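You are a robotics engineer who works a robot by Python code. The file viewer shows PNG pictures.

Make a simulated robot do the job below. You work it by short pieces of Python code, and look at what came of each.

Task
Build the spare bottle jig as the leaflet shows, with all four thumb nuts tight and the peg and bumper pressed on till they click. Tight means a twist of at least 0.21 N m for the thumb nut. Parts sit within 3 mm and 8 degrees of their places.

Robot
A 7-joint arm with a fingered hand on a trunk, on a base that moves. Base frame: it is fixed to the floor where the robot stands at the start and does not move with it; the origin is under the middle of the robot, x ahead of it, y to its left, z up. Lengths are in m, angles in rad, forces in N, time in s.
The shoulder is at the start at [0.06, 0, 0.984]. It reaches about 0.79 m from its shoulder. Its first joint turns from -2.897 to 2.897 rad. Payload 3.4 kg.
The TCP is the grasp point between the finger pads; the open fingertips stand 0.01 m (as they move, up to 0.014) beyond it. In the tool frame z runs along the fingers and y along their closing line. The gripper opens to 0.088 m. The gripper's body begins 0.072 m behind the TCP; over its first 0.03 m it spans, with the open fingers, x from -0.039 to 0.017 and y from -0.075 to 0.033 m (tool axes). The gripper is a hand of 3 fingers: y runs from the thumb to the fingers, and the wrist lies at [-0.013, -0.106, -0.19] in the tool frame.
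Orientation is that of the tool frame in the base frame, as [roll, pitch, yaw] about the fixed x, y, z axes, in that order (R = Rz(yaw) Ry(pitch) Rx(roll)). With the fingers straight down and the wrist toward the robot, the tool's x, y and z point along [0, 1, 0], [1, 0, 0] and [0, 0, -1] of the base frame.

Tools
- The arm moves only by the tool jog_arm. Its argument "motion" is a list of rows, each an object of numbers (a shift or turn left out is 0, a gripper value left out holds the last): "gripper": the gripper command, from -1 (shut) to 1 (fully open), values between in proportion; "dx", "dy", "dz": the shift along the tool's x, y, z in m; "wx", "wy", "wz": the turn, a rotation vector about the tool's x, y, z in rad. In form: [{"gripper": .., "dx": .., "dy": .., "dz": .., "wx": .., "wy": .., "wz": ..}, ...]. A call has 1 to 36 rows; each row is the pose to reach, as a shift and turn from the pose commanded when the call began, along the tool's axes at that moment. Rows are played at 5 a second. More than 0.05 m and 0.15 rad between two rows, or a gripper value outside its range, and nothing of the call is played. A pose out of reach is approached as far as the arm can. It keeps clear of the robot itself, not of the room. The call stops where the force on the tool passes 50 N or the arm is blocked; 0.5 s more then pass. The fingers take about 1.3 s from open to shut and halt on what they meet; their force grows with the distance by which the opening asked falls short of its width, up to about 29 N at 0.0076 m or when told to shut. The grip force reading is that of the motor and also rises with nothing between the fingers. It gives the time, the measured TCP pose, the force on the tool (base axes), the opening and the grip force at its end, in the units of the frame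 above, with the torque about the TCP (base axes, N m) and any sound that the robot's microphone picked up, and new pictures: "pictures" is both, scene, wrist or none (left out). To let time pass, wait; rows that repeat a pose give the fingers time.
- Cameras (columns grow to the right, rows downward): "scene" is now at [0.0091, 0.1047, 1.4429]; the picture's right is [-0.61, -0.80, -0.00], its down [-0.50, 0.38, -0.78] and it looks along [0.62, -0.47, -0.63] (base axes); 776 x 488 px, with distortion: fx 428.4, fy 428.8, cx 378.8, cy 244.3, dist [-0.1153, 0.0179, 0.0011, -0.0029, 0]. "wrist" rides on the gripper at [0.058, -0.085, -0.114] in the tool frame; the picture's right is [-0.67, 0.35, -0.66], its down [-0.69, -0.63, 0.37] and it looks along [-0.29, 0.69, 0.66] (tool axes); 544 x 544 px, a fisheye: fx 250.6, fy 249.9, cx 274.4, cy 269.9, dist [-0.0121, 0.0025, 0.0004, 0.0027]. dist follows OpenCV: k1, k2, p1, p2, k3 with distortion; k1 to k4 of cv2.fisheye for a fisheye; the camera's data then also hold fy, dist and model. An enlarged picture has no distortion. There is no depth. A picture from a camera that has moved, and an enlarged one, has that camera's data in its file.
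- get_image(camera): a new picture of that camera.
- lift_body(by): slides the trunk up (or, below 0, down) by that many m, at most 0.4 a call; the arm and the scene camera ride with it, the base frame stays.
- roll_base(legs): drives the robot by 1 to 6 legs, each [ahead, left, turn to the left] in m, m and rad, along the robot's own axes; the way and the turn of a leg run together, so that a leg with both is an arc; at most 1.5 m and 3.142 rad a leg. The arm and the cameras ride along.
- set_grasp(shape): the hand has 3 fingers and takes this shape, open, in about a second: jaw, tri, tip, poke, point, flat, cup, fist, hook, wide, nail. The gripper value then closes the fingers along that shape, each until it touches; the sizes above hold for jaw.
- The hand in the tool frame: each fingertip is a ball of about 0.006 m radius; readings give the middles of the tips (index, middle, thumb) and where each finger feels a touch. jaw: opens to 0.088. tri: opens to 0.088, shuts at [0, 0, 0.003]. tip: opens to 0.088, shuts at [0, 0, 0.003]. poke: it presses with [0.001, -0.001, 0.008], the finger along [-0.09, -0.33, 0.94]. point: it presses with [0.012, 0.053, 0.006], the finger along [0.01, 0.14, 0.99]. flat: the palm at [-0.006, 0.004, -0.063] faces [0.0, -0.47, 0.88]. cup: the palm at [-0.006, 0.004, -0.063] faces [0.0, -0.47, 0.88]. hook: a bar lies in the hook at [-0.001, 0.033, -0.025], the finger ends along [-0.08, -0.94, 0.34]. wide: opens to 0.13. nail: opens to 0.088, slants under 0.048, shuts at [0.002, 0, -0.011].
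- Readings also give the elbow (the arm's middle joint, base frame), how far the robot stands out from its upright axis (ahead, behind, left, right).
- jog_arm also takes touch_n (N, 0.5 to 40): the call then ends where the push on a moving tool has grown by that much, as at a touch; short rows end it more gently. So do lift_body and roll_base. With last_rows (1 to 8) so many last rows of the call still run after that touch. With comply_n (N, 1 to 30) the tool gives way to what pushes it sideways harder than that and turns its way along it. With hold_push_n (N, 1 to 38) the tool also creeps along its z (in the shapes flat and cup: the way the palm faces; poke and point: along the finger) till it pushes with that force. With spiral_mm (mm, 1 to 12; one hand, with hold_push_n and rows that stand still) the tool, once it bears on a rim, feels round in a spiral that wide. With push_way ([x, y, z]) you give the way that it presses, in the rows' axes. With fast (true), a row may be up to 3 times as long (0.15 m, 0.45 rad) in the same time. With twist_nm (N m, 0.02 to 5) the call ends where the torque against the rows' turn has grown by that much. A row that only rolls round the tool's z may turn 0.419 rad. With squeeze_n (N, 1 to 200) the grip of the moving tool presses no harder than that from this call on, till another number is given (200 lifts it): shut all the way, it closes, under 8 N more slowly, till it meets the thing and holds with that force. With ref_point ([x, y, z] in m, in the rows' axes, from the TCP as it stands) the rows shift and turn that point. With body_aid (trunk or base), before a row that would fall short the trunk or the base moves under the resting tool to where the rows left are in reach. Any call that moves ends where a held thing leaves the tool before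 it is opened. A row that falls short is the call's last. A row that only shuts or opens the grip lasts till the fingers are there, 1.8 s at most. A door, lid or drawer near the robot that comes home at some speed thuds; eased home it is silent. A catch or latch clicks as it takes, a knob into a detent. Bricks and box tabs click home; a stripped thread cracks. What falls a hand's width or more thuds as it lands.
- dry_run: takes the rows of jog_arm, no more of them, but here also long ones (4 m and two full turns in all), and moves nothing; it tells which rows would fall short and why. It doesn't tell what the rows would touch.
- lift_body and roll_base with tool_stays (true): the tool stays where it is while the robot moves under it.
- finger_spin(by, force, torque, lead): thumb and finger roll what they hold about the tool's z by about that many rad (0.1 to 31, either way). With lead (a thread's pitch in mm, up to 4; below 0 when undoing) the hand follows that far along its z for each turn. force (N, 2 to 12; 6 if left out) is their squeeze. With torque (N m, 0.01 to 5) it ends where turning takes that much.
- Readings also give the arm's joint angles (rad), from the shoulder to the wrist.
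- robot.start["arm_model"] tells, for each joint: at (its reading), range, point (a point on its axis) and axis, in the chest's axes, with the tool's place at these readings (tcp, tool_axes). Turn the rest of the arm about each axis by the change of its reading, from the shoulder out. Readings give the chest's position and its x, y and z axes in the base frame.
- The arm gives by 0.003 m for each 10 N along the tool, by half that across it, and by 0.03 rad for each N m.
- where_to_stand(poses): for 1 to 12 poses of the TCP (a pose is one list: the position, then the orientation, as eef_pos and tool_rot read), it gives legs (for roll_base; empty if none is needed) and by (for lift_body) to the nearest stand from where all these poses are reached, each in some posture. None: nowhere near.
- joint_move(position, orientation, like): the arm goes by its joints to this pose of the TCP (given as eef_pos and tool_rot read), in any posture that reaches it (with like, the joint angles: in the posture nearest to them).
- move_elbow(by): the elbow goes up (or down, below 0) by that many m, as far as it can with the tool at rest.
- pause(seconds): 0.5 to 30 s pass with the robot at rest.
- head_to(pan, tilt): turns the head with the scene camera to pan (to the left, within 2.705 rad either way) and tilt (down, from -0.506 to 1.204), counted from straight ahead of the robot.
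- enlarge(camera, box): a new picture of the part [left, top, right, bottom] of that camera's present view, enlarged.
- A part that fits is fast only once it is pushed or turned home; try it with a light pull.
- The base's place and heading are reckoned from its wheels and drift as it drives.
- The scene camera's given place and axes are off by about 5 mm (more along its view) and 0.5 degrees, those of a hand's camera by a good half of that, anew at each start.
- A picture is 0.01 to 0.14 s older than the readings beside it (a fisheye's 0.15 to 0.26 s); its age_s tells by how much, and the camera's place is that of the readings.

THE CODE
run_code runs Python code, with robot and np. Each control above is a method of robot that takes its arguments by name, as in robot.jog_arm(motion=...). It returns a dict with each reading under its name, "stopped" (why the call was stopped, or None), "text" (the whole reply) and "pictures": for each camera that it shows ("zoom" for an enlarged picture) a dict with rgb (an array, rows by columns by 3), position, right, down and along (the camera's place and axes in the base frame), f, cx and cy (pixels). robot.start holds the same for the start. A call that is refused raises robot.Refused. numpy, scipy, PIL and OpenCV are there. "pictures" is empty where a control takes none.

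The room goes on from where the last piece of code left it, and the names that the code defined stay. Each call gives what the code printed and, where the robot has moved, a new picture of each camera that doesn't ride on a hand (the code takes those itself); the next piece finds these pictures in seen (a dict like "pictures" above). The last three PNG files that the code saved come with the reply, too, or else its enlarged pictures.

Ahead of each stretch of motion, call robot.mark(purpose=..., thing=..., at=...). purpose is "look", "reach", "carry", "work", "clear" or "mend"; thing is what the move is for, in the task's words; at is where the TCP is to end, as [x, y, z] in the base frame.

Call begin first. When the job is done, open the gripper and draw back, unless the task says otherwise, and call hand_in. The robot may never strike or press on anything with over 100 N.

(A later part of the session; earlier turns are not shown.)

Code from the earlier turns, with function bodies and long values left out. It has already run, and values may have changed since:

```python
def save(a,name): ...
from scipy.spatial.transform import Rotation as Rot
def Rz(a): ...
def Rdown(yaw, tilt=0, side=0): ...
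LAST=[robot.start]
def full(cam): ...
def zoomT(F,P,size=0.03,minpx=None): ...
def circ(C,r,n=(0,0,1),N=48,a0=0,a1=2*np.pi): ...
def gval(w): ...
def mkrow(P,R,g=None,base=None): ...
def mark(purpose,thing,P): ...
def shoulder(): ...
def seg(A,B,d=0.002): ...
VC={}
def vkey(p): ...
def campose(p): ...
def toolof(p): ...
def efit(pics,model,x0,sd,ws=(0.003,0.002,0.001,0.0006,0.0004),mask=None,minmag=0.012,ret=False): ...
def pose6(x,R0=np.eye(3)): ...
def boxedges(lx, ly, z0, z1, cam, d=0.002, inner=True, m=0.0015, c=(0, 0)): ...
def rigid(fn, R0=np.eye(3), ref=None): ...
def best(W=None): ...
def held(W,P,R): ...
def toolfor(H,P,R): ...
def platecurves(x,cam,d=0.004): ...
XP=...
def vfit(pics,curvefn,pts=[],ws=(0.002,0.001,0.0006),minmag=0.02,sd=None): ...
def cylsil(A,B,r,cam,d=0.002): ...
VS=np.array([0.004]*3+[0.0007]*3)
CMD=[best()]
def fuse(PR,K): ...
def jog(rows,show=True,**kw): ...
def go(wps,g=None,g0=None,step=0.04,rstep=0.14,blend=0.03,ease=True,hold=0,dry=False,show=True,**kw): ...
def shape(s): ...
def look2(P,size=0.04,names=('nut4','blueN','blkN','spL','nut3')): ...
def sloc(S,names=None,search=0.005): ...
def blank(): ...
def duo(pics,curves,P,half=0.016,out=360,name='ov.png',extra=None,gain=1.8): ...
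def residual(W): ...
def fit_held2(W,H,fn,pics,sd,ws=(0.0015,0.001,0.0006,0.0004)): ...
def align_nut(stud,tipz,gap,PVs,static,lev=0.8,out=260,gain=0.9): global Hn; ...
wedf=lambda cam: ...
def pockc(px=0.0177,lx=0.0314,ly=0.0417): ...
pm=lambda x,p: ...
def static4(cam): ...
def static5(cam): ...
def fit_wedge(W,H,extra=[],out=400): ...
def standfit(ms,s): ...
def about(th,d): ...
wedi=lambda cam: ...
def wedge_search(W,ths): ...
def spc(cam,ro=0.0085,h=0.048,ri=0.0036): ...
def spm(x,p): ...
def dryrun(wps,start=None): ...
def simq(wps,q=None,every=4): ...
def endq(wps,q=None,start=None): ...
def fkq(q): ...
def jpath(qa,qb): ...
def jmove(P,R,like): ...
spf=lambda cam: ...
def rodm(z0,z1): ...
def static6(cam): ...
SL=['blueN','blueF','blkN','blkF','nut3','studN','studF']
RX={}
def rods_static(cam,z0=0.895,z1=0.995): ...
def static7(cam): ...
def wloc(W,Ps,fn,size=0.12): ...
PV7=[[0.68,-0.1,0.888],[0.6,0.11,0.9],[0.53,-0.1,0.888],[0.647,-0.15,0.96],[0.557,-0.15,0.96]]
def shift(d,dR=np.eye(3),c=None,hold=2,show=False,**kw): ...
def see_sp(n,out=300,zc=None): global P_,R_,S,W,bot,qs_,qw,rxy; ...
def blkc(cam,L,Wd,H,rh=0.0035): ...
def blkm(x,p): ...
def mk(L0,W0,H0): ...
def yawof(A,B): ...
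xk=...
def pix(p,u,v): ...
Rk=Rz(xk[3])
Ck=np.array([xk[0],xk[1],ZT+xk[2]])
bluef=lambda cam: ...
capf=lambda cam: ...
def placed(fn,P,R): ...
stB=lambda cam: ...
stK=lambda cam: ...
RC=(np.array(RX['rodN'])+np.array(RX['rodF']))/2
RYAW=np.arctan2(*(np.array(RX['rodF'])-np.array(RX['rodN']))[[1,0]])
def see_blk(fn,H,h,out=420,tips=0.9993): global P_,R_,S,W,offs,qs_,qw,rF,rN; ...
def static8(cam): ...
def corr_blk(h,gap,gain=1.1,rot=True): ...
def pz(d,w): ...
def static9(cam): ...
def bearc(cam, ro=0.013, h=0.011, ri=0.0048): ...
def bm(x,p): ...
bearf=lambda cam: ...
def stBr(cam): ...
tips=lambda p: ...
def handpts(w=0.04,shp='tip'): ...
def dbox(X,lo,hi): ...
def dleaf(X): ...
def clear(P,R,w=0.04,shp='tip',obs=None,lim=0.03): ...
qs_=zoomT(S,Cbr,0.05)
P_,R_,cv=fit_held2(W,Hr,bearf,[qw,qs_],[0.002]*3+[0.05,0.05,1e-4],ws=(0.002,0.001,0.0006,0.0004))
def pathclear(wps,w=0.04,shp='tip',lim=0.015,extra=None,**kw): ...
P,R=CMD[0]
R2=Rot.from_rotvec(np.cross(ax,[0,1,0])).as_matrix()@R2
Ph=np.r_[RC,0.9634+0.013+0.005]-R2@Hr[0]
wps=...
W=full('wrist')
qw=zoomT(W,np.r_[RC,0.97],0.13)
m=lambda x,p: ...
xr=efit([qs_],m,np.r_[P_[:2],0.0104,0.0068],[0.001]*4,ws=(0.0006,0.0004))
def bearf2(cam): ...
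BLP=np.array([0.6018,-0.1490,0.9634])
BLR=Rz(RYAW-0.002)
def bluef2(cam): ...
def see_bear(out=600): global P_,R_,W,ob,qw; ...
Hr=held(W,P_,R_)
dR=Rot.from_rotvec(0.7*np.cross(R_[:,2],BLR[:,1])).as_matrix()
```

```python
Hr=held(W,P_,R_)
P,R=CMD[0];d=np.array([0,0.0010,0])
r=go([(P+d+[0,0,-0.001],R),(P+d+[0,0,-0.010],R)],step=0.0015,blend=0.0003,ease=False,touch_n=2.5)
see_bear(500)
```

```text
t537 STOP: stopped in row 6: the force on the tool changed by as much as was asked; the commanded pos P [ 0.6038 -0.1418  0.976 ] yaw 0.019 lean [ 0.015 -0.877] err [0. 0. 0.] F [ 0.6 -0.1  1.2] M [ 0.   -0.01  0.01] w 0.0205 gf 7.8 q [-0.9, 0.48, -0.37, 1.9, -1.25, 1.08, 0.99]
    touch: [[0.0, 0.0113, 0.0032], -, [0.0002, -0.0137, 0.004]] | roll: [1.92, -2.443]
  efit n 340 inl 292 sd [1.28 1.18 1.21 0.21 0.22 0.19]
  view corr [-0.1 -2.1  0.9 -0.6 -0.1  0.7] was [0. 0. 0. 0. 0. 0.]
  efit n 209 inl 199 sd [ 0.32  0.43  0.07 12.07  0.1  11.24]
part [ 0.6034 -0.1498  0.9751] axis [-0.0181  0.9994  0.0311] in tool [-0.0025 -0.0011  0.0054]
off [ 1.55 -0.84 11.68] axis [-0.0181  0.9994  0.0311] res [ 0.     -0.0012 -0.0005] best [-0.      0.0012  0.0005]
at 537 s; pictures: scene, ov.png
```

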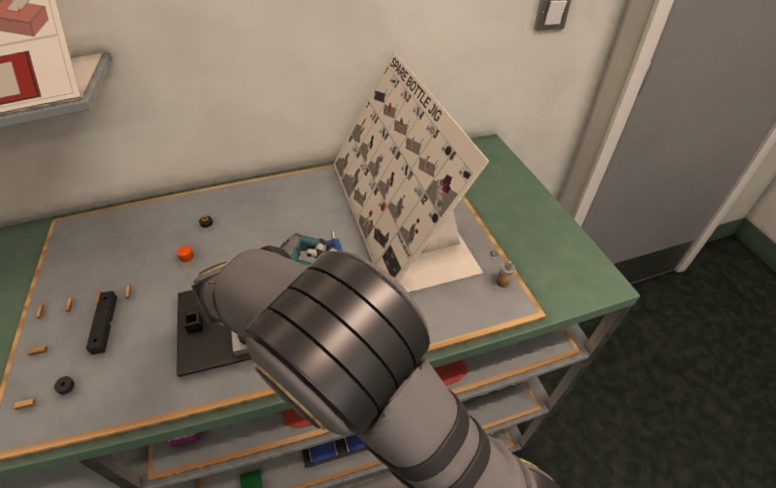

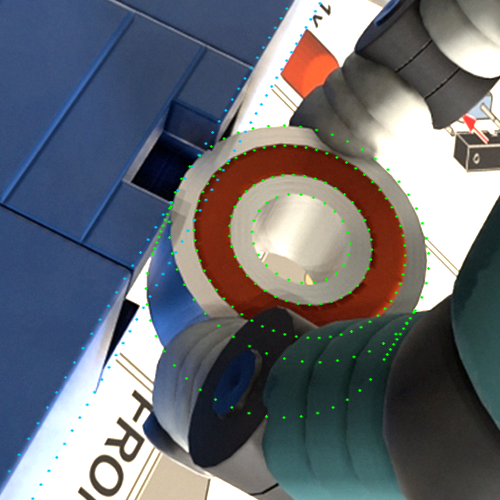

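```python
Pc=BLP+[0,0.004,0.0]
q3=zoomT(W,Pc,0.03,minpx=60)
def notch(p):
    cs=[]
    for sb in(1,-1):
        for sa in(1,-1):
            cs.append(seg([sa*0.0054,sb*0.0066,0],[sa*0.0054,sb*0.0119,0],0.0007))
            cs.append(seg([sa*0.0054,sb*0.0066,0],[sa*0.0133,sb*0.0066,0],0.0007))
    return [c@BLR.T+BLP for c in cs]
duo([q3],None,Pc,0.013,out=700,gain=2.5,name='a.png')
duo([q3],notch,Pc,0.013,out=700,gain=2.5,name='b.png')
```

```text
at 537 s; pictures: a.png, b.png
```

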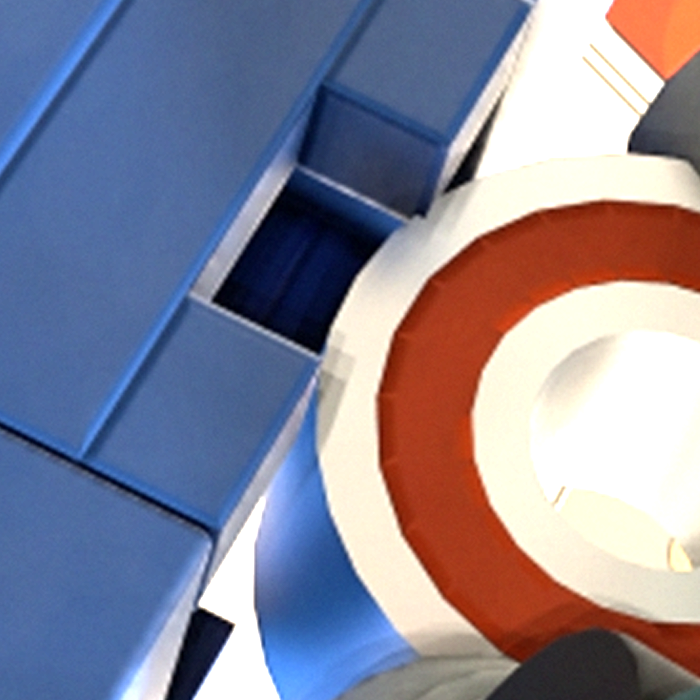

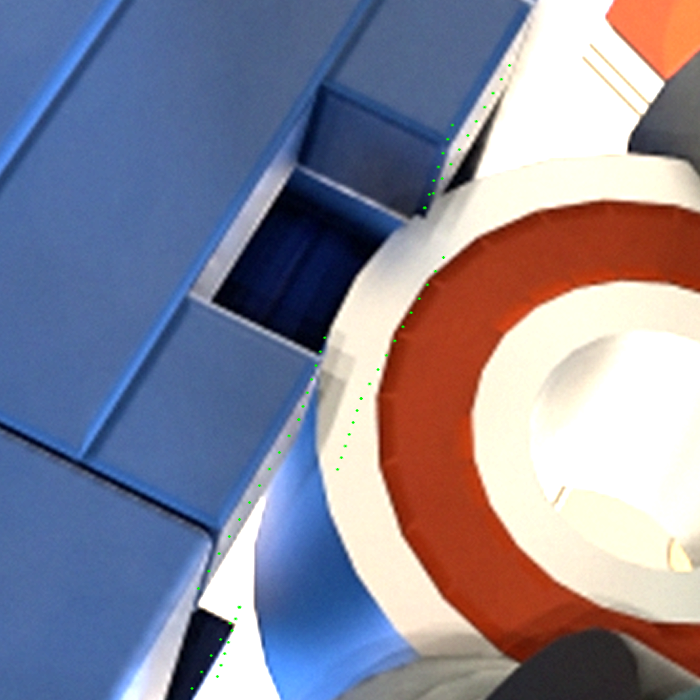

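```python
Hr=held(W,P_,R_)
P,R=CMD[0];d=np.array([-0.0014,0.0003,0])
r=go([(P+d+[0,0,0.0002],R),(P+d+[0,0,-0.005],R)],step=0.001,blend=0.0002,ease=False,touch_n=3)
see_bear(0);q3=zoomT(W,Pc,0.03,minpx=60);duo([q3],notch,Pc,0.015,out=600,gain=2.5,name='b.png')
```

```text
t539 STOP: stopped in row 6: the force on the tool changed by as much as was asked; the commanded pos P [ 0.6004 -0.143   0.9745] yaw 0.019 lean [ 0.015 -0.877] err [0. 0. 0.] F [1.9 0.2 2. ] M [ 0.02 -0.03 -0.01] w 0.019 gf 11.9 q [-0.91, 0.47, -0.37, 1.92, -1.25, 1.08, 1.0]
    touch: [[-0.0002, 0.0134, 0.003], -, [0.0002, -0.012, 0.0017]] | roll: [1.92, -2.443]
  efit n 346 inl 267 sd [1.28 1.18 1.23 0.22 0.23 0.18]
  view corr [ 2.4 -1.2  0.6 -0.3 -0.4  0.9] was [0. 0. 0. 0. 0. 0.]
  efit n 209 inl 187 sd [ 0.36  0.47  0.08 12.62  0.1  11.02]
part [ 0.6017 -0.1489  0.9744] axis [0.0144 0.9957 0.0916] in tool [-0.0025 -0.0001  0.0052]
off [-0.05  0.05 11.  ] axis [0.0144 0.9957 0.0916] res [ 0.0009 -0.0002 -0.    ] best [-0.0009  0.0002  0.    ]
at 539 s; pictures: scene, b.png
```

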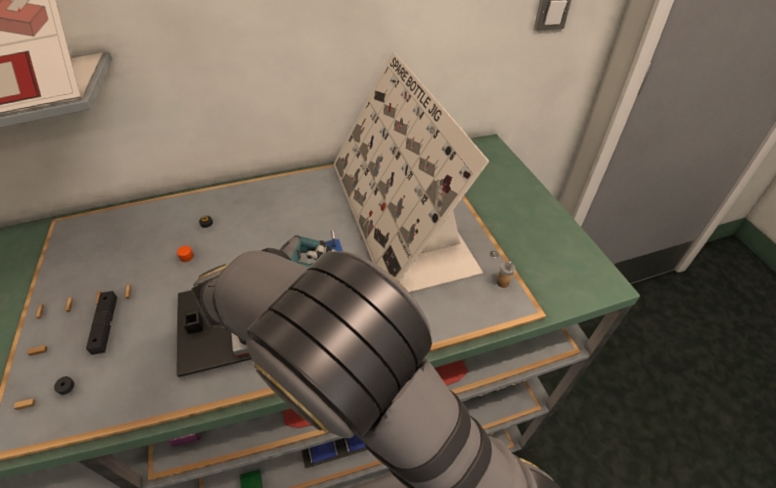

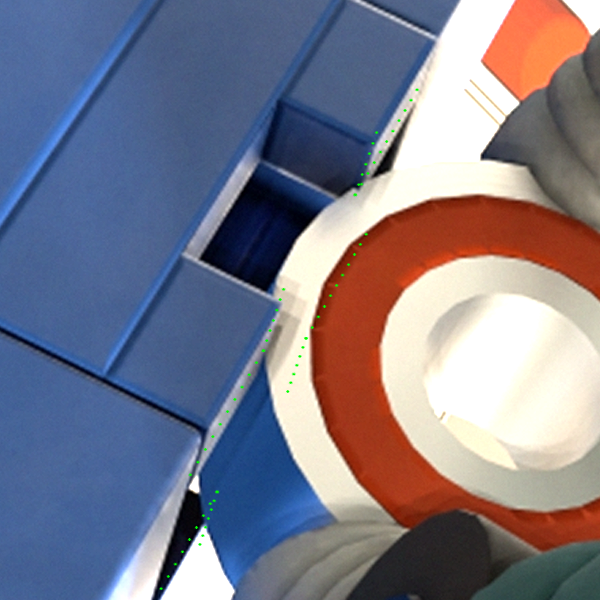

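```python
Hr=held(W,P_,R_)
dR=Rot.from_rotvec(0.8*np.cross(R_[:,2],BLR[:,1])).as_matrix()
P,R=CMD[0];d=np.array([0.0002,-0.0009,0.0018])+(dR-np.eye(3))@(toolof(W)[0]-P_)
r=go([(P+[0,0,0.0015],R),(P+d,dR@R)],step=0.002,rstep=0.03,blend=0.0003,ease=False,hold=3)
see_bear(0);q3=zoomT(W,Pc,0.03,minpx=60);duo([q3],notch,Pc,0.015,out=500,gain=2.5,name='b.png')
```

```text
t540 P [ 0.6011 -0.1438  0.978 ] yaw 0.026 lean [ 0.021 -0.91 ] err [0.6 0.  1.3] F [ 0.3  0.1 -0.5] M [-0.02  0.01 -0.01] w 0.0211 gf 6.3 q [-0.92, 0.5, -0.38, 1.91, -1.28, 1.12, 1.0]
    mean force: [0.13, 0.04, -0.54] | touch: [[0.0006, 0.0118, 0.0026], -, [0.001, -0.0126, 0.003]] | roll: [1.92, -2.443]
  efit n 340 inl 190 sd [1.23 1.2  1.32 0.22 0.23 0.16]
  view corr [ 0.3  2.8  0.3  0.3 -0.2  0.8] was [0. 0. 0. 0. 0. 0.]
  efit n 210 inl 190 sd [ 0.33  0.44  0.07 12.03  0.1  10.81]
part [ 0.6016 -0.1487  0.9755] axis [-0.0198  0.9996 -0.0177] in tool [-0.0016 -0.0004  0.0058]
off [-0.23  0.29 12.12] axis [-0.0198  0.9996 -0.0177] res [ 0.0007  0.0011 -0.0002] best [-0.0003 -0.0011  0.0011]
at 540 s; pictures: scene, b.png
```

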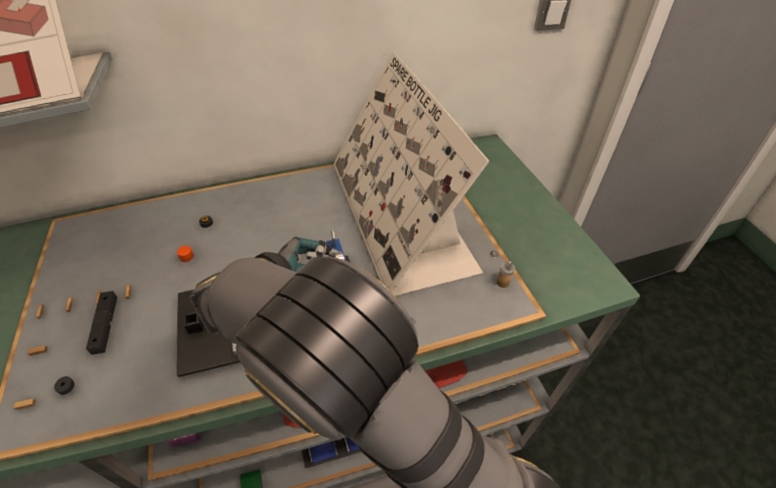

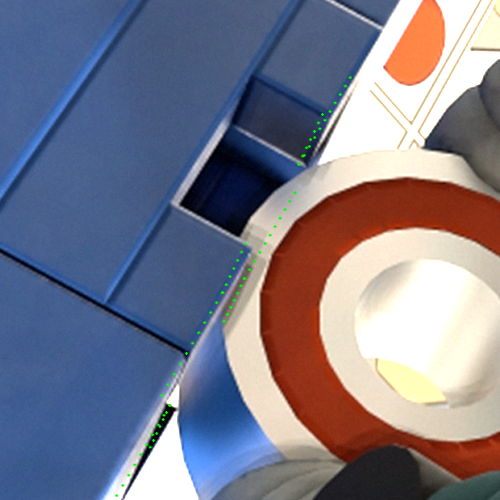

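```python
Hr=held(W,P_,R_)
P,R=CMD[0];d=np.array([0.0002,-0.0009,0])
r=go([(P+d+[0,0,0.0],R),(P+d+[0,0,-0.006],R)],step=0.001,blend=0.0002,ease=False,touch_n=2.5)
see_bear(0);q3=zoomT(W,Pc,0.03,minpx=60);duo([q3],notch,Pc,0.018,out=500,gain=2.5,name='b.png')
```

```text
t542 P [ 0.6018 -0.1431  0.9714] yaw 0.026 lean [ 0.021 -0.91 ] err [1.2 1.3 0.8] F [-0.1  0.5  1.5] M [ 0.02  0.   -0.04] w 0.0213 gf 6.3 q [-0.92, 0.52, -0.38, 1.9, -1.28, 1.11, 1.01]
    touch: [[0.0008, 0.0117, 0.0026], -, [0.0009, -0.014, 0.0039]] | roll: [1.92, -2.443]
  efit n 331 inl 251 sd [1.25 1.16 1.24 0.21 0.23 0.16]
  view corr [ 4.1  1.3 -0.3  0.1 -0.8  0.9] was [0. 0. 0. 0. 0. 0.]
  efit n 201 inl 178 sd [ 0.37  0.48  0.08 13.59  0.1  11.99]
part [ 0.6026 -0.1491  0.9702] axis [-0.0279  0.9993 -0.0245] in tool [-0.0019 -0.0004  0.0058]
off [ 0.77 -0.15  6.83] axis [-0.0279  0.9993 -0.0245] res [0.0011 0.0013 0.0001] best [-0.0003 -0.0004  0.0004]
at 542 s; pictures: scene, b.png
```

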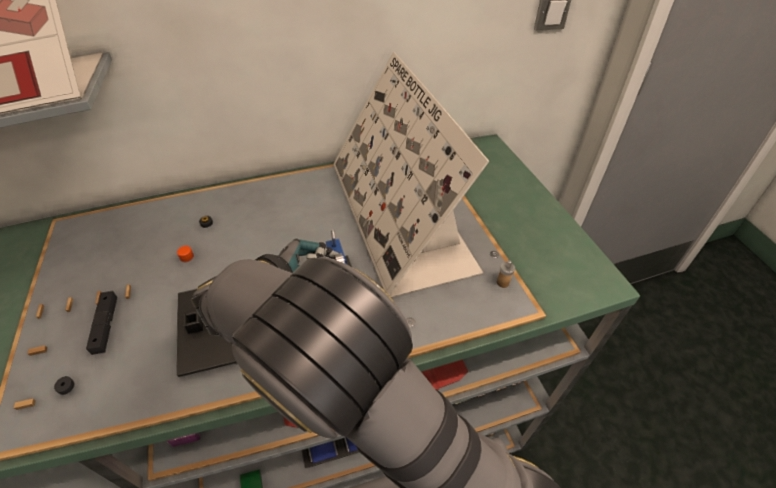

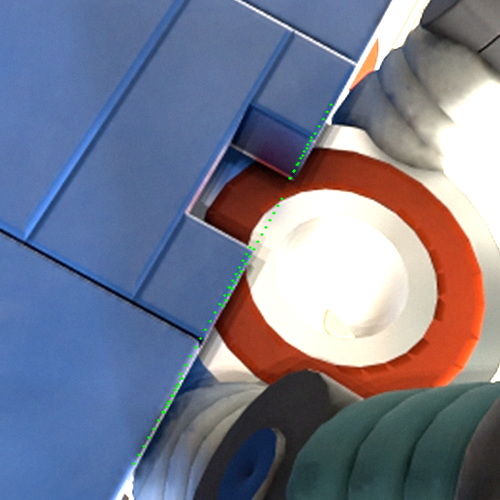

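```python
P,R=CMD[0]
mark('clear','bearing',P+[0,0,0.06])
r=jog([mkrow(P+[0,0,0.0007],R,base=CMD[0]),mkrow(P+[0,0,0.0007],R,g=gval(0.034),base=CMD[0]),mkrow(P+[0,0,0.0007],R,base=CMD[0]),mkrow(P+[0,0,0.0007],R,base=CMD[0])])
W=full('wrist');q3=zoomT(W,Pc,0.04,minpx=60);duo([q3],None,Pc,0.02,out=500,gain=2.5,name='b.png')
```

```text
t544 P [ 0.6019 -0.143   0.9713] yaw 0.026 lean [ 0.022 -0.91 ] err [ 0.7  0.8 -0.4] F [-0.2 -0.5  0.4] M [ 0.02 -0.01  0.  ] w 0.0303 gf 3.1 q [-0.92, 0.52, -0.38, 1.9, -1.28, 1.11, 1.01]
    mean force: [-0.09, -0.26, 1.25] | touch: [[0.0041, 0.0194, 0.0045], -, [0.0038, -0.0153, 0.0033]] | roll: [1.92, -2.443]
at 544 s; pictures: scene, b.png
```

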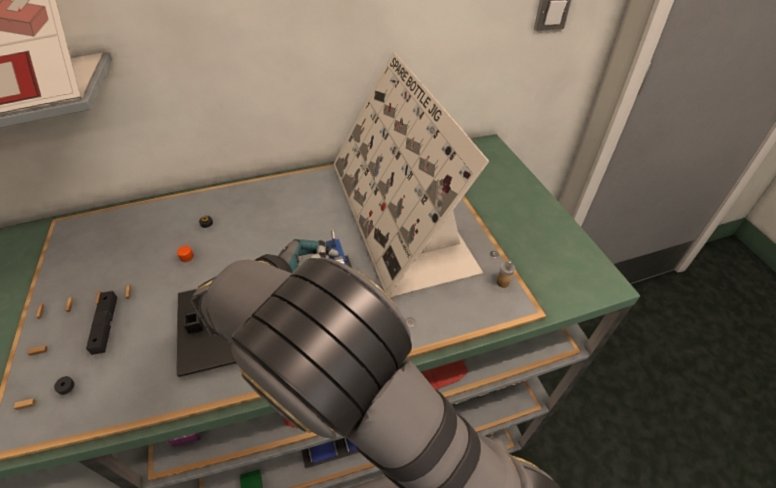

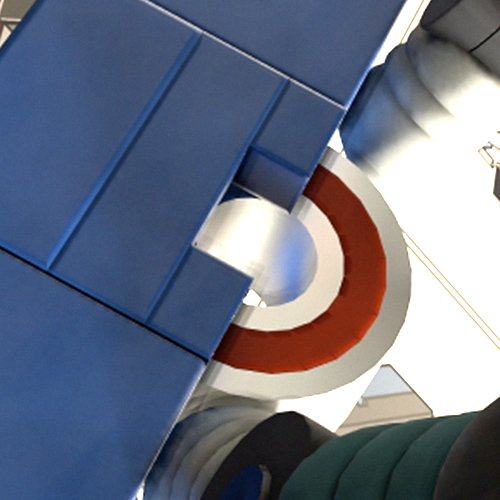

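```python
P,R=CMD[0]
r=go([(P+[0,0.004,0.02],R),(P+[0.003,0.05,0.05],R)],blend=0.01)
shape('jaw')
Rg=Rdown(xk[3]+np.pi/2);Pg=Ck+Rk@[-0.001,0,0];Pg[2]=Ck[2]-0.0035
wps=[(np.array([0.65,0.08,1.02]),Rdown(0.7,0,-0.4)),(Pg+[0,-0.02,0.08],Rg),(Pg+[0,0,0.03],Rg)]
print(pathclear(wps,0.06,'jaw'),endq(wps))
mark('reach','black cap',Pg)
r=go(wps,g=gval(0.044),g0=0.4,hold=3)
W=full('wrist');S=full('scene')
pv,cs=wloc(W,[Ck,[0.62,0.12,0.89]],stK,size=0.14)
Pt,Rt=toolof(W);print(Pt,residual(W),Rot.from_matrix(Rt@Rg.T).as_rotvec(),Rk.T@(Pt-Ck))
duo(pv[:1],lambda p:stK(campose(p)[1]),Ck,0.07,out=450)
```

```text
t545 STOP: stopped in row 3: the held thing left the tool; the commanded pose is now the measured one P [ 0.6007 -0.1424  0.9795] yaw 0.026 lean [ 0.021 -0.91 ] err [0. 0. 0.] F [-0.5  0.7 -0.2] M [ 0.    0.   -0.01] w 0.0334 gf 0.1 q [-0.92, 0.5, -0.37, 1.9, -1.27, 1.13, 0.98]
    roll: [1.92, -2.269]
{'blue': (11, 'index', 0, 35), 'rodN': (9, 'thumb', 0, 35), 'rodF': (12, 'index', 0, 35)} (array([-0.6022,  1.4339,  0.6193,  0.0994, -0.1245,  1.1457, -0.9157]), np.float64(0.03239537367602823), np.float64(0.06448317197250897), 21)
t549 P [0.656  0.2186 0.986 ] yaw 1.347 lean [ 0.07  -0.044] err [0. 0. 0.] F [ 0.4  0.1 -0.6] M [ 0.    0.   -0.02] w 0.0439 gf 0.0 q [-0.52, 1.21, 0.54, 0.3, -0.15, 1.15, -0.76]
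    out of reach, approached as far as the arm can: row 13 (row 13: the arm is stretched; short by 0.004 m and 0.017 rad) | roll: [1.396, 0.0]
  efit n 376 inl 325 sd [0.65 0.67 0.57 0.16 0.18 0.09]
  view corr [ 2.5  0.3 -1.7  0.1  0.1  0.2] was [0. 0. 0. 0. 0. 0.]
[0.6551 0.2194 0.9851] [-0.0012  0.0009 -0.0008] [-0.0369 -0.0709 -0.1492] [ 0.0001 -0.053   0.0868]
at 549 s; pictures: scene, ov.png
```

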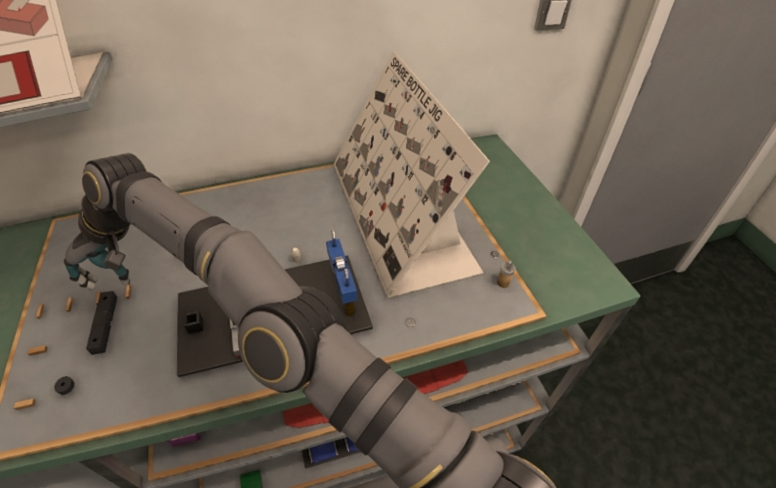

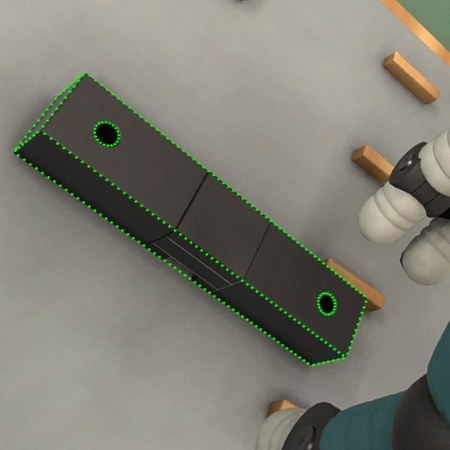

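```python
q=np.array(LAST[0]['joint angles']);print('wrist dist',np.linalg.norm(fkq(q)[2][5]-shoulder()),shoulder())
q[3]=0.035;print('max',np.linalg.norm(fkq(q)[2][5]-shoulder()))
SL[:]=['blkN','blkF','nut3','studN','rodN'];sloc(S)
qs_=zoomT(S,BLP,0.14);mdl=rigid(bluef,BLR);x=efit([qs_],mdl,np.r_[BLP,0,0,0],[0.001,0.001,0.0002,0.002,0.002,0.02]);print(x,x[:3]-BLP)
duo([qs_],lambda p:mdl(x,p),BLP,0.07,out=600,extra=lambda p:rods_static(campose(p)[1],0.966,0.998))
for s in(-0.35,-0.45,-0.55):
    Rg=Rdown(xk[3]+np.pi/2,0,s)
    q1_,e1,m1,n1=endq([(Pg+[0,-0.01,0.045],Rg),(Pg,Rg)])
    Rp=Rdown(np.pi/2,0,s);Pp=np.r_[RC,0.978]
    q2_,e2,m2,n2=endq([(Pg+[0,-0.03,0.07],Rg),(Pp+[0.02,0.09,0.05],Rp),(Pp+[0,0,0.045],Rp),(Pp,Rp)],q=q1_,start=(Pg,Rg))
    print(s,q1_.round(2),round(e1,4),round(m1,2),'|',q2_.round(2),round(e2,4),round(m2,2),fkq(q2_)[2][3].round(3))
```

```text
wrist dist 0.574822975305743 [ 0.1713 -0.1994  1.0542]
max 0.572102339457033
  view [-0.1 -1.4  0.4 -0.1 -0.1  0.1] res 0.17
   used ['blkN', 'blkF', 'nut3', 'rodN']
  efit n 285 inl 270 sd [0.18 0.04 0.19 1.66 1.46 0.77]
[ 0.6004 -0.1493  0.9634  0.0008 -0.0004  0.0047] [-0.0014 -0.0003 -0.    ]
-0.35 [-0.55  1.23  0.5   0.63 -0.24  0.66 -0.91] 0.0002 9 | [ 1.11  0.51  1.15  1.87  0.29  0.79 -1.95] 0.0001 0.69 [ 0.263 -0.31   1.274]
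-0.45 [-0.54  1.13  0.45  0.82 -0.3   0.5  -0.85] 0.0002 9 | [ 1.26  0.58  1.32  1.96  0.2   0.66 -1.95] 0.0001 0.61 [ 0.249 -0.332  1.267]
-0.55 [-0.58  1.06  0.36  0.95 -0.37  0.36 -0.76] 0.0001 9 | [ 1.38  0.7   1.47  2.04  0.01  0.54 -1.88] 0.0001 0.52 [ 0.238 -0.36   1.251]
at 549 s; pictures: ov.png
```

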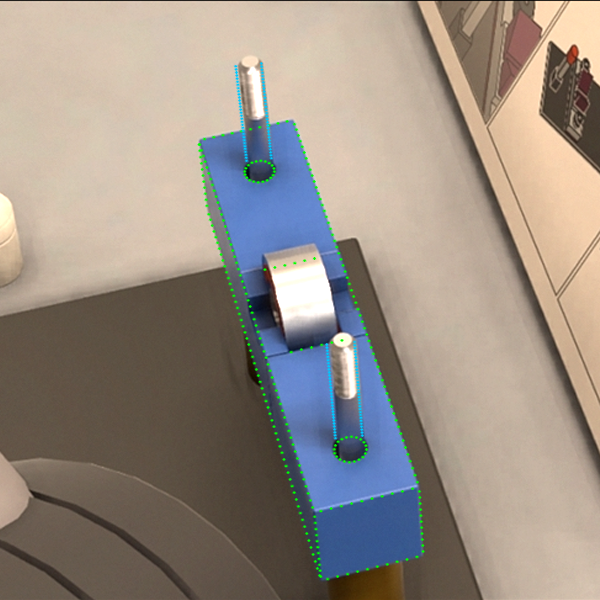

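```python
Rg=Rdown(xk[3]+np.pi/2,0,-0.39);Pg=Ck+Rk@[-0.002,0,0];Pg[2]=Ck[2]-0.004
fuse(toolof(W),0.5)
mark('reach','black cap',Pg)
P,R=CMD[0]
wps=[(Pg+[0,-0.035,0.07],Rdown(xk[3]+np.pi/2-0.05,0,-0.33)),(Pg+[0,0,0.026],Rg)]
print(endq(wps))
r=go(wps,blend=0.02,hold=3)
W=full('wrist');S=full('scene')
pv,cs=wloc(W,[Ck,[0.62,0.12,0.89]],stK,size=0.14)
Pt,Rt=toolof(W);print(Pt,residual(W),Rot.from_matrix(Rt@Rg.T).as_rotvec(),Rk.T@(Pt-Pg))
duo(pv[:1],lambda p:stK(campose(p)[1]),Ck,0.07,out=400)
```

```text
(array([-0.5425,  1.1446,  0.4923,  0.7031, -0.2678,  0.6399, -0.8729]), np.float64(0.0001957783316990374), 9, 5)
t551 P [0.658  0.2734 0.9184] yaw 1.495 lean [ 0.381 -0.028] err [ 1.2  0.7 -1.8] F [-0.3 -1.5  0.2] M [-0.01 -0.02 -0.03] w 0.0438 gf 0.1 q [-0.55, 1.15, 0.49, 0.69, -0.26, 0.64, -0.87]
    mean force: [0.38, 0.26, -0.14] | roll: [1.571, 0.0]
  efit n 274 inl 218 sd [0.94 0.88 0.67 0.14 0.16 0.18]
  view corr [ 3.9  0.9  1.3  0.  -0.8 -0.3] was [0. 0. 0. 0. 0. 0.]
[0.657  0.2731 0.9189] [-0.      0.0006 -0.0012] [ 0.0039 -0.0005 -0.0013] [0.0001 0.0007 0.0246]
at 551 s; pictures: scene, ov.png
```

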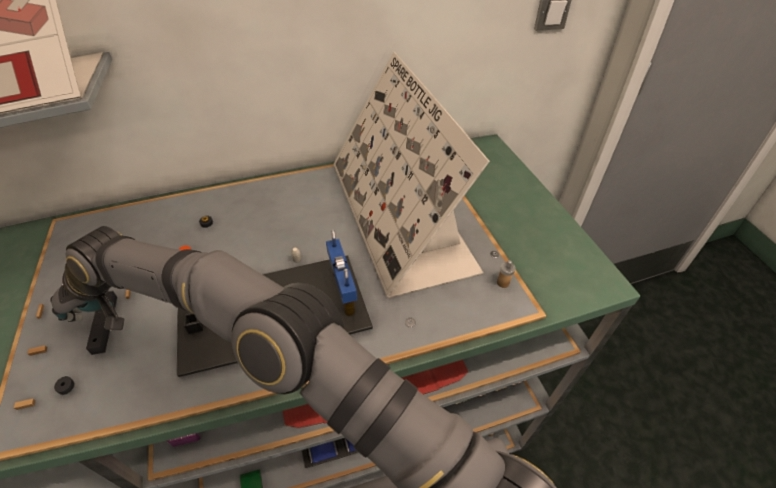

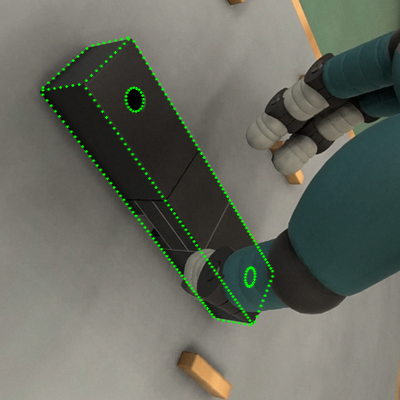

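```python
P,R=CMD[0];d=Pg-Pt+0.5*residual(W)*[1,1,0]
r=go([(P+d,R)],step=0.008,hold=1,touch_n=5)
if not r['stopped']:
    r=jog([dict(gripper=-1.0),dict(),dict()],squeeze_n=24)
W=full('wrist');S=full('scene')
qw=zoomT(W,Ck,0.14);VC[vkey(W)]=np.zeros(6);Hk=held(W,Ck,Rk)
P_,R_,cv=fit_held2(W,Hk,capf,[qw],[0.002]*3+[0.03]*3,ws=(0.003,0.002,0.001,0.0006));print(P_-Ck,Rot.from_matrix(R_@Rk.T).as_rotvec())
duo([qw],cv,Ck,0.07,out=400,gain=2.5)
```

```text
t553 P [0.6566 0.2738 0.8961] yaw 1.495 lean [ 0.381 -0.028] err [-0.3  1.4  0.6] F [-0.2  0.3 -0.5] M [-0.    0.01  0.01] w 0.0438 gf 0.1 q [-0.54, 1.17, 0.48, 0.73, -0.27, 0.58, -0.87]
    roll: [1.571, -0.175]
t555 P [0.6568 0.2738 0.8963] yaw 1.494 lean [ 0.381 -0.026] err [0.4 0.7 0.7] F [0.4 0.4 0. ] M [ 0.04 -0.04 -0.02] w 0.0161 gf 24.1 q [-0.54, 1.17, 0.48, 0.73, -0.27, 0.58, -0.87]
    mean force: [0.12, 0.19, -0.04] | touch: [[0.0057, 0.0111, 0.0029], [-0.0085, 0.0112, 0.0025], [0.0007, -0.0135, 0.0023]] | roll: [1.571, -0.175]
  efit n 255 inl 211 sd [0.18 0.17 0.19 4.29 2.46 2.4 ]
part [0.6588 0.2723 0.8992] axis [0.0117 0.0309 0.9995] in tool [-0.004  -0.0011 -0.0019]
[-0.      0.0001  0.0009] [-0.0308  0.0119  0.0116]
at 555 s; pictures: scene, ov.png
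```

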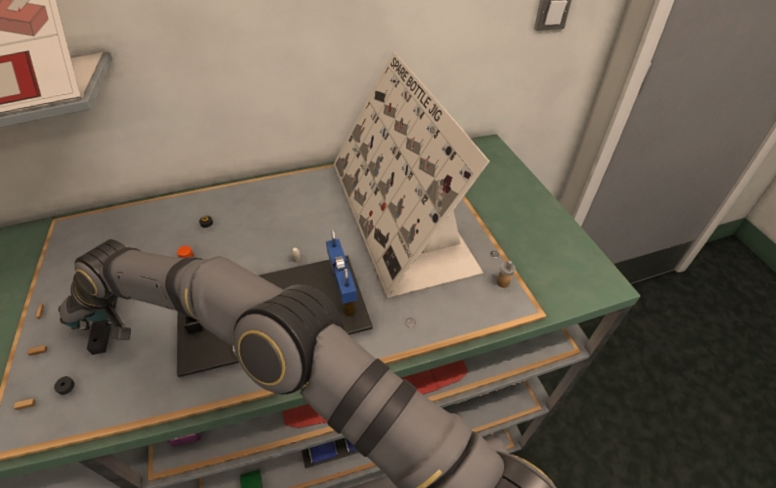

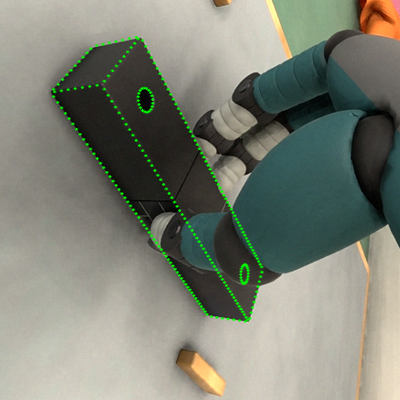

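```python
Hk=held(W,P_,R_);SL[:]=['nut3','studN','studF']
P,R=CMD[0]
Pp,Rp=toolfor(Hk,np.r_[RC,0.9993+0.0186+0.007],Rz(RYAW))
wps=[(P+[0,-0.004,0.04],R),(np.r_[0.65,0.19,0.99],R),(Pp+[0.015,0.09,0.004],Rp),(Pp,Rp)]
print(endq(wps),pathclear(wps,0.024,'jaw'))
mark('carry','black cap',Pp-[0,0,0.043])
r=go(wps,blend=0.025,hold=3)
def static8(cam): return platecurves(XP,cam)+sum([cylsil(np.r_[RX[n],0.966],np.r_[RX[n],0.982],0.003,cam,0.001)+cylsil(np.r_[RX[n],0.892],np.r_[RX[n],0.925],0.0088,cam,0.001) for n in('rodN','rodF')],[])
def see_cap(out=420):
    global W,S,qw,qs_,P_,R_,offs,BLP,BLR
    h=0.0186;Pt,Rt=best();Pc=Pt+Rt@Hk[0]
    W,S,qw,qs_=look2(Pc-[0,0,0.025],0.15);sloc(S);wloc(W,PV7,static8)
    P_,R_,cv=fit_held2(W,Hk,capf,[qw,qs_],[0.002]*3+[0.03]*3,ws=(0.003,0.002,0.001,0.0006,0.0004))
    offs={}
    for n,s in(('rodN',-1),('rodF',1)):
        b=P_+R_@[s*0.045,0,-h];rxy=np.array(RX[n])
        if b[2]>0.995:
            ps=[q for q in (zoomT(W,np.r_[RX[n],0.975],0.05),zoomT(S,np.r_[RX[n],0.975],0.05)) if q is not None]
            rxy=efit(ps,rodm(0.966,0.982),RX[n],[0.0005]*2,ws=(0.001,0.0006,0.0004))
        offs[n]=np.r_[b[:2]-rxy,b[2]-0.9993];print(n,'rod',((rxy-RX[n])*1000).round(2),'off',(offs[n]*1000).round(2))
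    print('rot',Rot.from_matrix(R_@Rz(-RYAW)).as_rotvec().round(4),'res',residual(W))
    if out: duo([qw,qs_],cv,Pc-[0,0,0.02],0.07,out=out,gain=2.2,extra=lambda p:rods_static(campose(p)[1],0.966,0.998))
    else: blank()
if not r['stopped']: see_cap()
```

```text
(array([ 1.2961,  0.472 ,  1.3459,  1.8753,  0.3255,  0.8219, -1.9199]), np.float64(6.981558513625733e-05), np.float64(0.690329479199562), 17) {}
t559 P [ 0.5962 -0.1477  1.0198] yaw 1.553 lean [0.388 0.031] err [-2.2  0.4 -1.4] F [-0.2 -1.2 -0.6] M [ 0.03 -0.01  0.  ] w 0.015 gf 24.1 q [1.3, 0.48, 1.36, 1.88, 0.31, 0.82, -1.91]
    mean force: [-0.02, -0.02, -1.16] | touch: [[0.0067, 0.01, 0.0048], [-0.0087, 0.0093, 0.0026], [0.0007, -0.0134, 0.0025]] | roll: [3.665, -2.443]
  view [ 0.2 -1.4  0.5 -0.1 -0.  -0. ] res 0.04
   used ['nut3', 'studN', 'studF']
  efit n 664 inl 438 sd [0.28 0.57 0.47 0.2  0.08 0.09]
  view corr [ 1.   0.9  3.2  0.1 -0.7 -1.5] was [0. 0. 0. 0. 0. 0.]
  efit n 442 inl 368 sd [0.08 0.05 0.06 3.58 1.44 1.08]
part [ 0.6003 -0.1507  1.0227] axis [-0.025  -0.0275  0.9993] in tool [-0.0043 -0.001  -0.0004]
  efit n 64 inl 50 sd [0.1  0.08]
rodN rod [ 0.1  -0.09] off [-1.16  0.81  3.72]
  efit n 49 inl 39 sd [0.23 0.13]
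rodF rod [0.44 0.25] off [-1.59 -2.28  5.9 ]
rot [ 0.0278 -0.0246 -0.0301] res [-0.0021 -0.0014 -0.0007]
at 559 s; pictures: scene, ov.png
```

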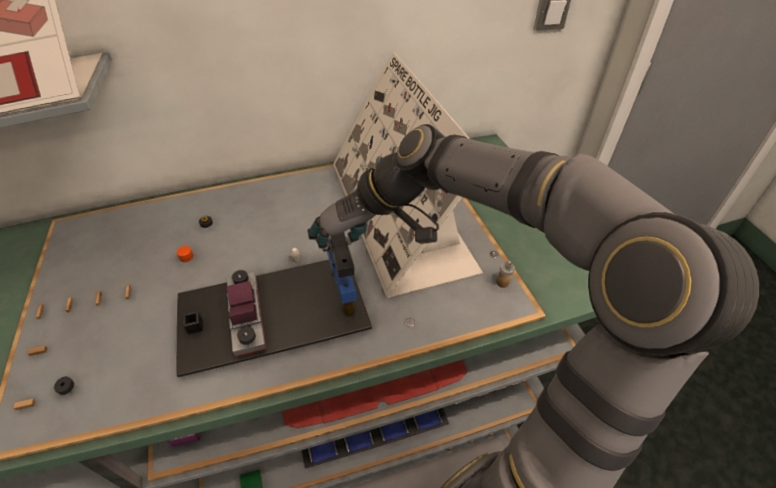

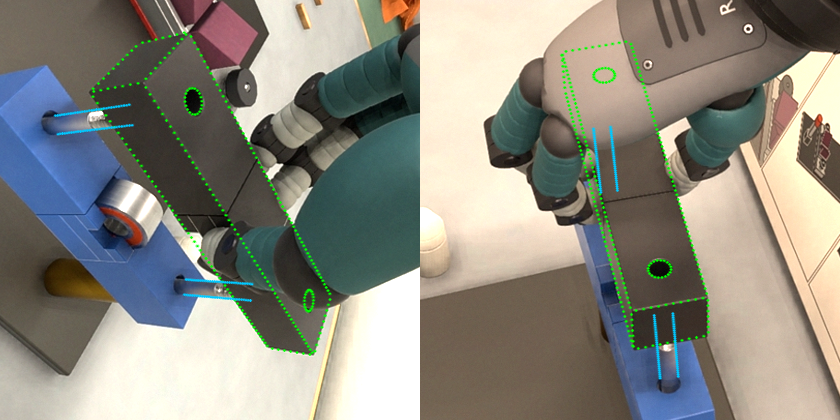

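```python
Hk=held(W,P_,R_)
corr_blk(0.0186,0.0025,0.9)
see_cap(0)
H2=held(W,P_,R_);print(Rot.from_matrix(H2[1]@Hk[1].T).as_rotvec())
```

```text
view [ 0.3 -1.3  0.5 -0.1  0.  -0. ] res 0.04
   used ['nut3', 'studN', 'studF']
  efit n 671 inl 563 sd [0.26 0.55 0.41 0.2  0.08 0.08]
  view corr [ 0.6 -2.6  2.7 -0.2 -0.1 -0.2] was [0. 0. 0. 0. 0. 0.]
  efit n 440 inl 353 sd [0.08 0.05 0.07 3.62 1.54 1.1 ]
part [ 0.6024 -0.1484  1.0205] axis [-0.0058  0.0035  1.    ] in tool [-0.0041 -0.0012 -0.0006]
  efit n 61 inl 54 sd [0.1  0.08]
rodN rod [-0.14 -0.11] off [0.71 1.06 2.35]
  efit n 45 inl 40 sd [0.3  0.18]
rodF rod [0.32 0.17] off [0.23 1.15 2.87]
rot [-0.0035 -0.0058  0.0043] res [-0.0014 -0.     -0.0006]
[ 0.0007  0.0017 -0.0024]
at 560 s; pictures: scene, n.png
```

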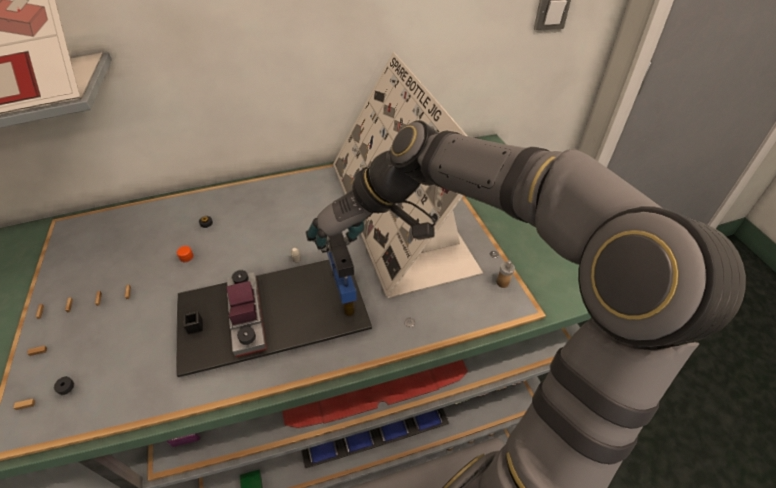

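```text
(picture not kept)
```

```python
Hk=held(W,P_,R_)
corr_blk(0.0186,0.0012,1.15,rot=False)
see_cap(0)
```

```text
view [ 0.3 -1.3  0.4 -0.1 -0.   0. ] res 0.05
   used ['nut3', 'studN', 'studF']
  efit n 654 inl 525 sd [0.29 0.55 0.41 0.2  0.09 0.09]
  view corr [-0.7 -0.3  1.7  0.   0.1 -0.4] was [0. 0. 0. 0. 0. 0.]
  efit n 343 inl 217 sd [0.12 0.07 0.09 5.09 2.23 1.69]
part [ 0.6019 -0.15    1.0179] axis [-0.0043  0.0066  1.    ] in tool [-0.005  -0.0006  0.0009]
  efit n 57 inl 51 sd [0.11 0.08]
rodN rod [-0.25 -0.02] off [ 0.36 -1.18 -0.17]
  efit n 48 inl 40 sd [0.28 0.17]
rodF rod [0.32 0.17] off [-0.23 -0.08  0.21]
rot [-0.0066 -0.0043  0.0143] res [-0.0023 -0.0009 -0.0006]
at 562 s; pictures: scene, n.png
```

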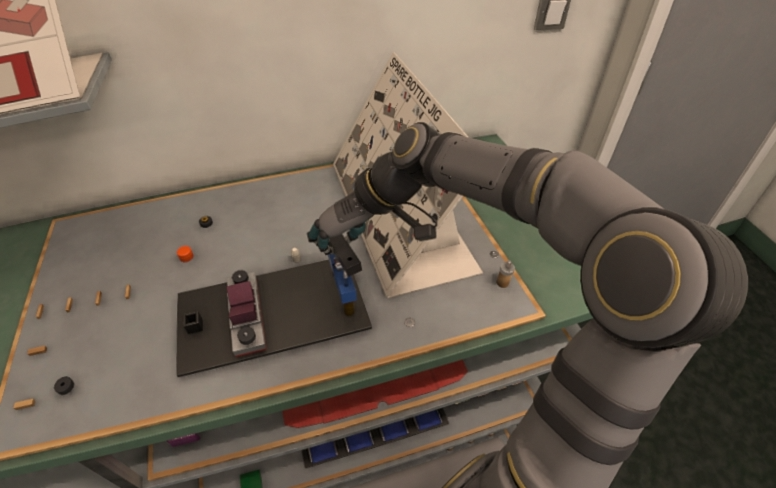

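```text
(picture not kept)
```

```python
print(LAST[0]['text'][:600])
Pc=np.r_[RC,1.0]
duo([qw,qs_],lambda p:placed(capf,P_,R_)(campose(p)[1]),Pc,0.07,out=600,gain=2.2,extra=lambda p:rods_static(campose(p)[1],0.966,0.998))
```

```text
time_s: 561.5
eef_pos: [0.5473, -0.286, 1.0176]
tool_rot: [3.129, 0.379, 2.915]
wrist_force: [-0.2, 0.5, 0.5]
mean force: [0.2, 0.04, -0.12]
wrist_torque: [0.0, -0.01, 0.02]
grip_width: 0.0156
gripper_force: 24.5
shape: jaw
fingertips: [[0.0068, 0.0115, 0.0033], [-0.0094, 0.0147, 0.0038], [-0.0036, -0.0171, 0.0026]]
touch: [[0.0057, 0.0091, 0.0033], [-0.0099, 0.0118, 0.0027], [-0.0022, -0.0136, 0.0024]]
joint angles: [1.246, 0.492, 1.312, 1.85, 0.271, 0.85, -1.897]
elbow: [0.1644, -0.3603, 1.2776]
joints allow a turn about the tool's z of: [3.665, -2.269]
trunk travel left (down, up): [-0.527,
at 562 s; pictures: ov.png
```

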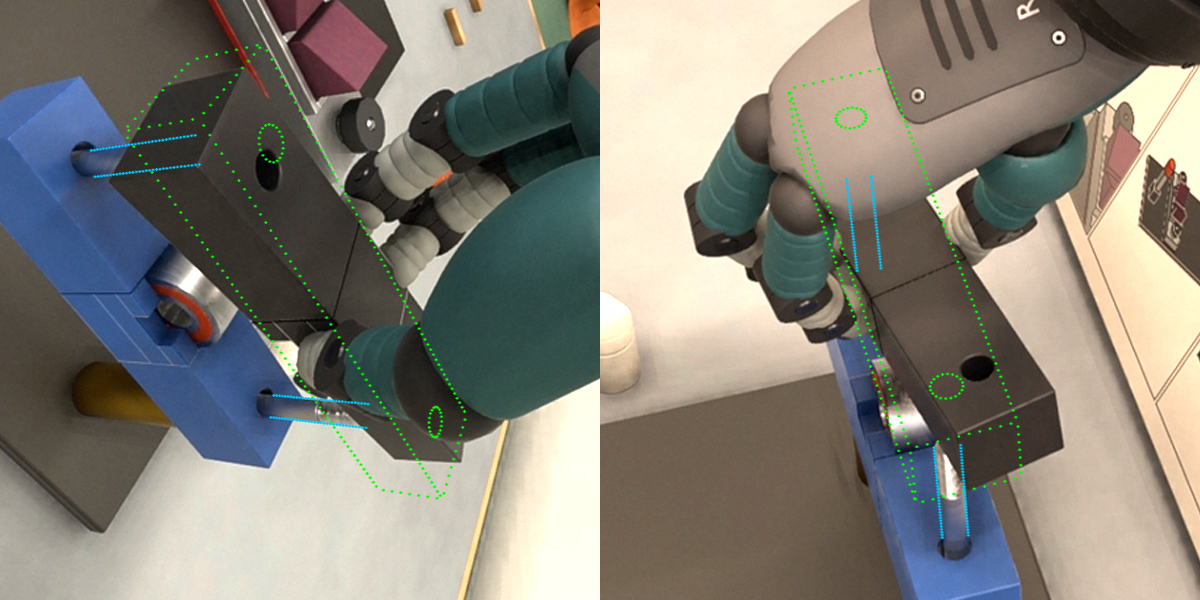

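```python
P0,R0=P_.copy(),R_.copy()
res_=[]
for yaw,roll in((0.14,0.1),(0.17,0.15),(0.12,0.2)):
    R0b=Rz(yaw)@Rot.from_rotvec([roll,0,0]).as_matrix()
    mdl=rigid(capf,R0b);x=efit([qw,qs_],mdl,np.r_[P0+[0,-0.001,0.001],0,0,0],[0.003]*3+[0.1]*3,ws=(0.004,0.003,0.002,0.001,0.0006,0.0004))
    P_,R_=pose6(x,R0b);print(P_,Rot.from_matrix(R_).as_euler('ZYX'))
duo([qw,qs_],lambda p:placed(capf,P_,R_)(campose(p)[1]),Pc,0.07,out=500,gain=2.2,extra=lambda p:rods_static(campose(p)[1],0.966,0.998))
```

```text
efit n 461 inl 337 sd [0.08 0.05 0.07 4.   1.66 1.01]
[ 0.6021 -0.1497  1.0196] [ 0.1793  0.0115 -0.0845]
  efit n 461 inl 352 sd [0.08 0.05 0.07 3.87 1.68 1.01]
[ 0.6021 -0.1496  1.0195] [ 0.1807  0.0139 -0.086 ]
  efit n 453 inl 322 sd [0.09 0.05 0.07 4.38 1.65 1.03]
[ 0.602  -0.1499  1.0197] [ 0.1781  0.0125 -0.064 ]
at 562 s; pictures: ov.png
```

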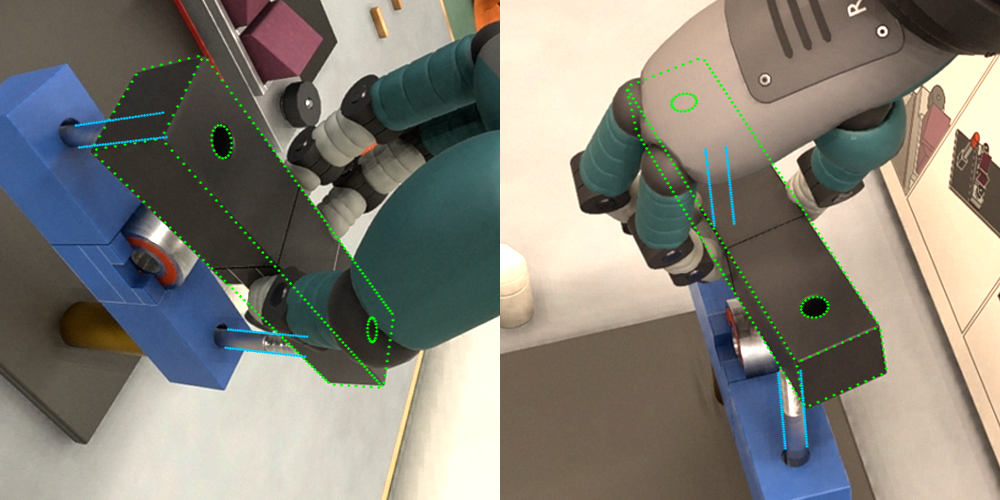

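```python
R0b=Rot.from_euler('ZYX',[0.18,0.013,-0.085]).as_matrix();mdl=rigid(capf,R0b);x=efit([qw,qs_],mdl,np.r_[0.6021,-0.1496,1.0195,0,0,0],[0.002]*3+[0.05]*3,ws=(0.001,0.0006,0.0004));P_,R_=pose6(x,R0b)
Hk=held(W,P_,R_);c=P_+R_@[0,0,-0.0186];dR=Rz(RYAW)@R_.T
P,R=CMD[0];d=np.r_[RC-c[:2],0.9993+0.0035-c[2]]+(dR-np.eye(3))@(toolof(W)[0]-c)
mark('mend','black cap',P+d)
r=go([(P+[0,0,0.002],R),(P+d,dR@R)],step=0.003,rstep=0.05,blend=0.0003,hold=3)
see_cap(400)
H2=held(W,P_,R_);print(Rot.from_matrix(H2[1]@Hk[1].T).as_rotvec(),LAST[0]['fingertips'])
```

```text
efit n 457 inl 354 sd [0.08 0.05 0.07 3.78 1.78 0.97]
t564 P [ 0.6006 -0.1452  1.0183] yaw 1.403 lean [0.375 0.03 ] err [ 1.3  1.8 -1.2] F [ 0.2  0.  -2. ] M [-0.02  0.01 -0.03] w 0.0156 gf 23.9 q [1.35, 0.46, 1.39, 1.94, 0.39, 0.71, -1.84]
    mean force: [0.2, -0.07, -1.02] | touch: [[0.003, 0.0105, 0.0026], [-0.0088, 0.0091, 0.0022], [0.0021, -0.0129, 0.0025]] | roll: [3.491, -2.443]
  view [ 0.1 -1.3  0.7 -0.1 -0.   0. ] res 0.06
   used ['nut3', 'studN', 'studF']
  efit n 693 inl 535 sd [0.25 0.57 0.39 0.2  0.07 0.09]
  view corr [-0.9  0.1  1.5  0.1  0.4 -0.2] was [0. 0. 0. 0. 0. 0.]
  efit n 328 inl 216 sd [0.14 0.07 0.1  5.88 2.17 1.48]
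part [ 0.6054 -0.1473  1.0196] axis [ 0.007  -0.0153  0.9999] in tool [-0.0062  0.0008  0.001 ]
  efit n 64 inl 57 sd [0.11 0.07]
rodN rod [-0.16 -0.1 ] off [3.56 2.38 2.02]
  efit n 39 inl 37 sd [0.37 0.18]
rodF rod [ 0.04 -0.1 ] off [3.34 2.97 1.4 ]
rot [0.0153 0.007  0.0064] res [-0.0004  0.     -0.0009]
[-0.0183  0.0012  0.005 ] [[0.0027, 0.0136, 0.0027], [-0.0088, 0.0124, 0.0016], [0.0027, -0.017, 0.0027]]
at 564 s; pictures: scene, ov.png
```

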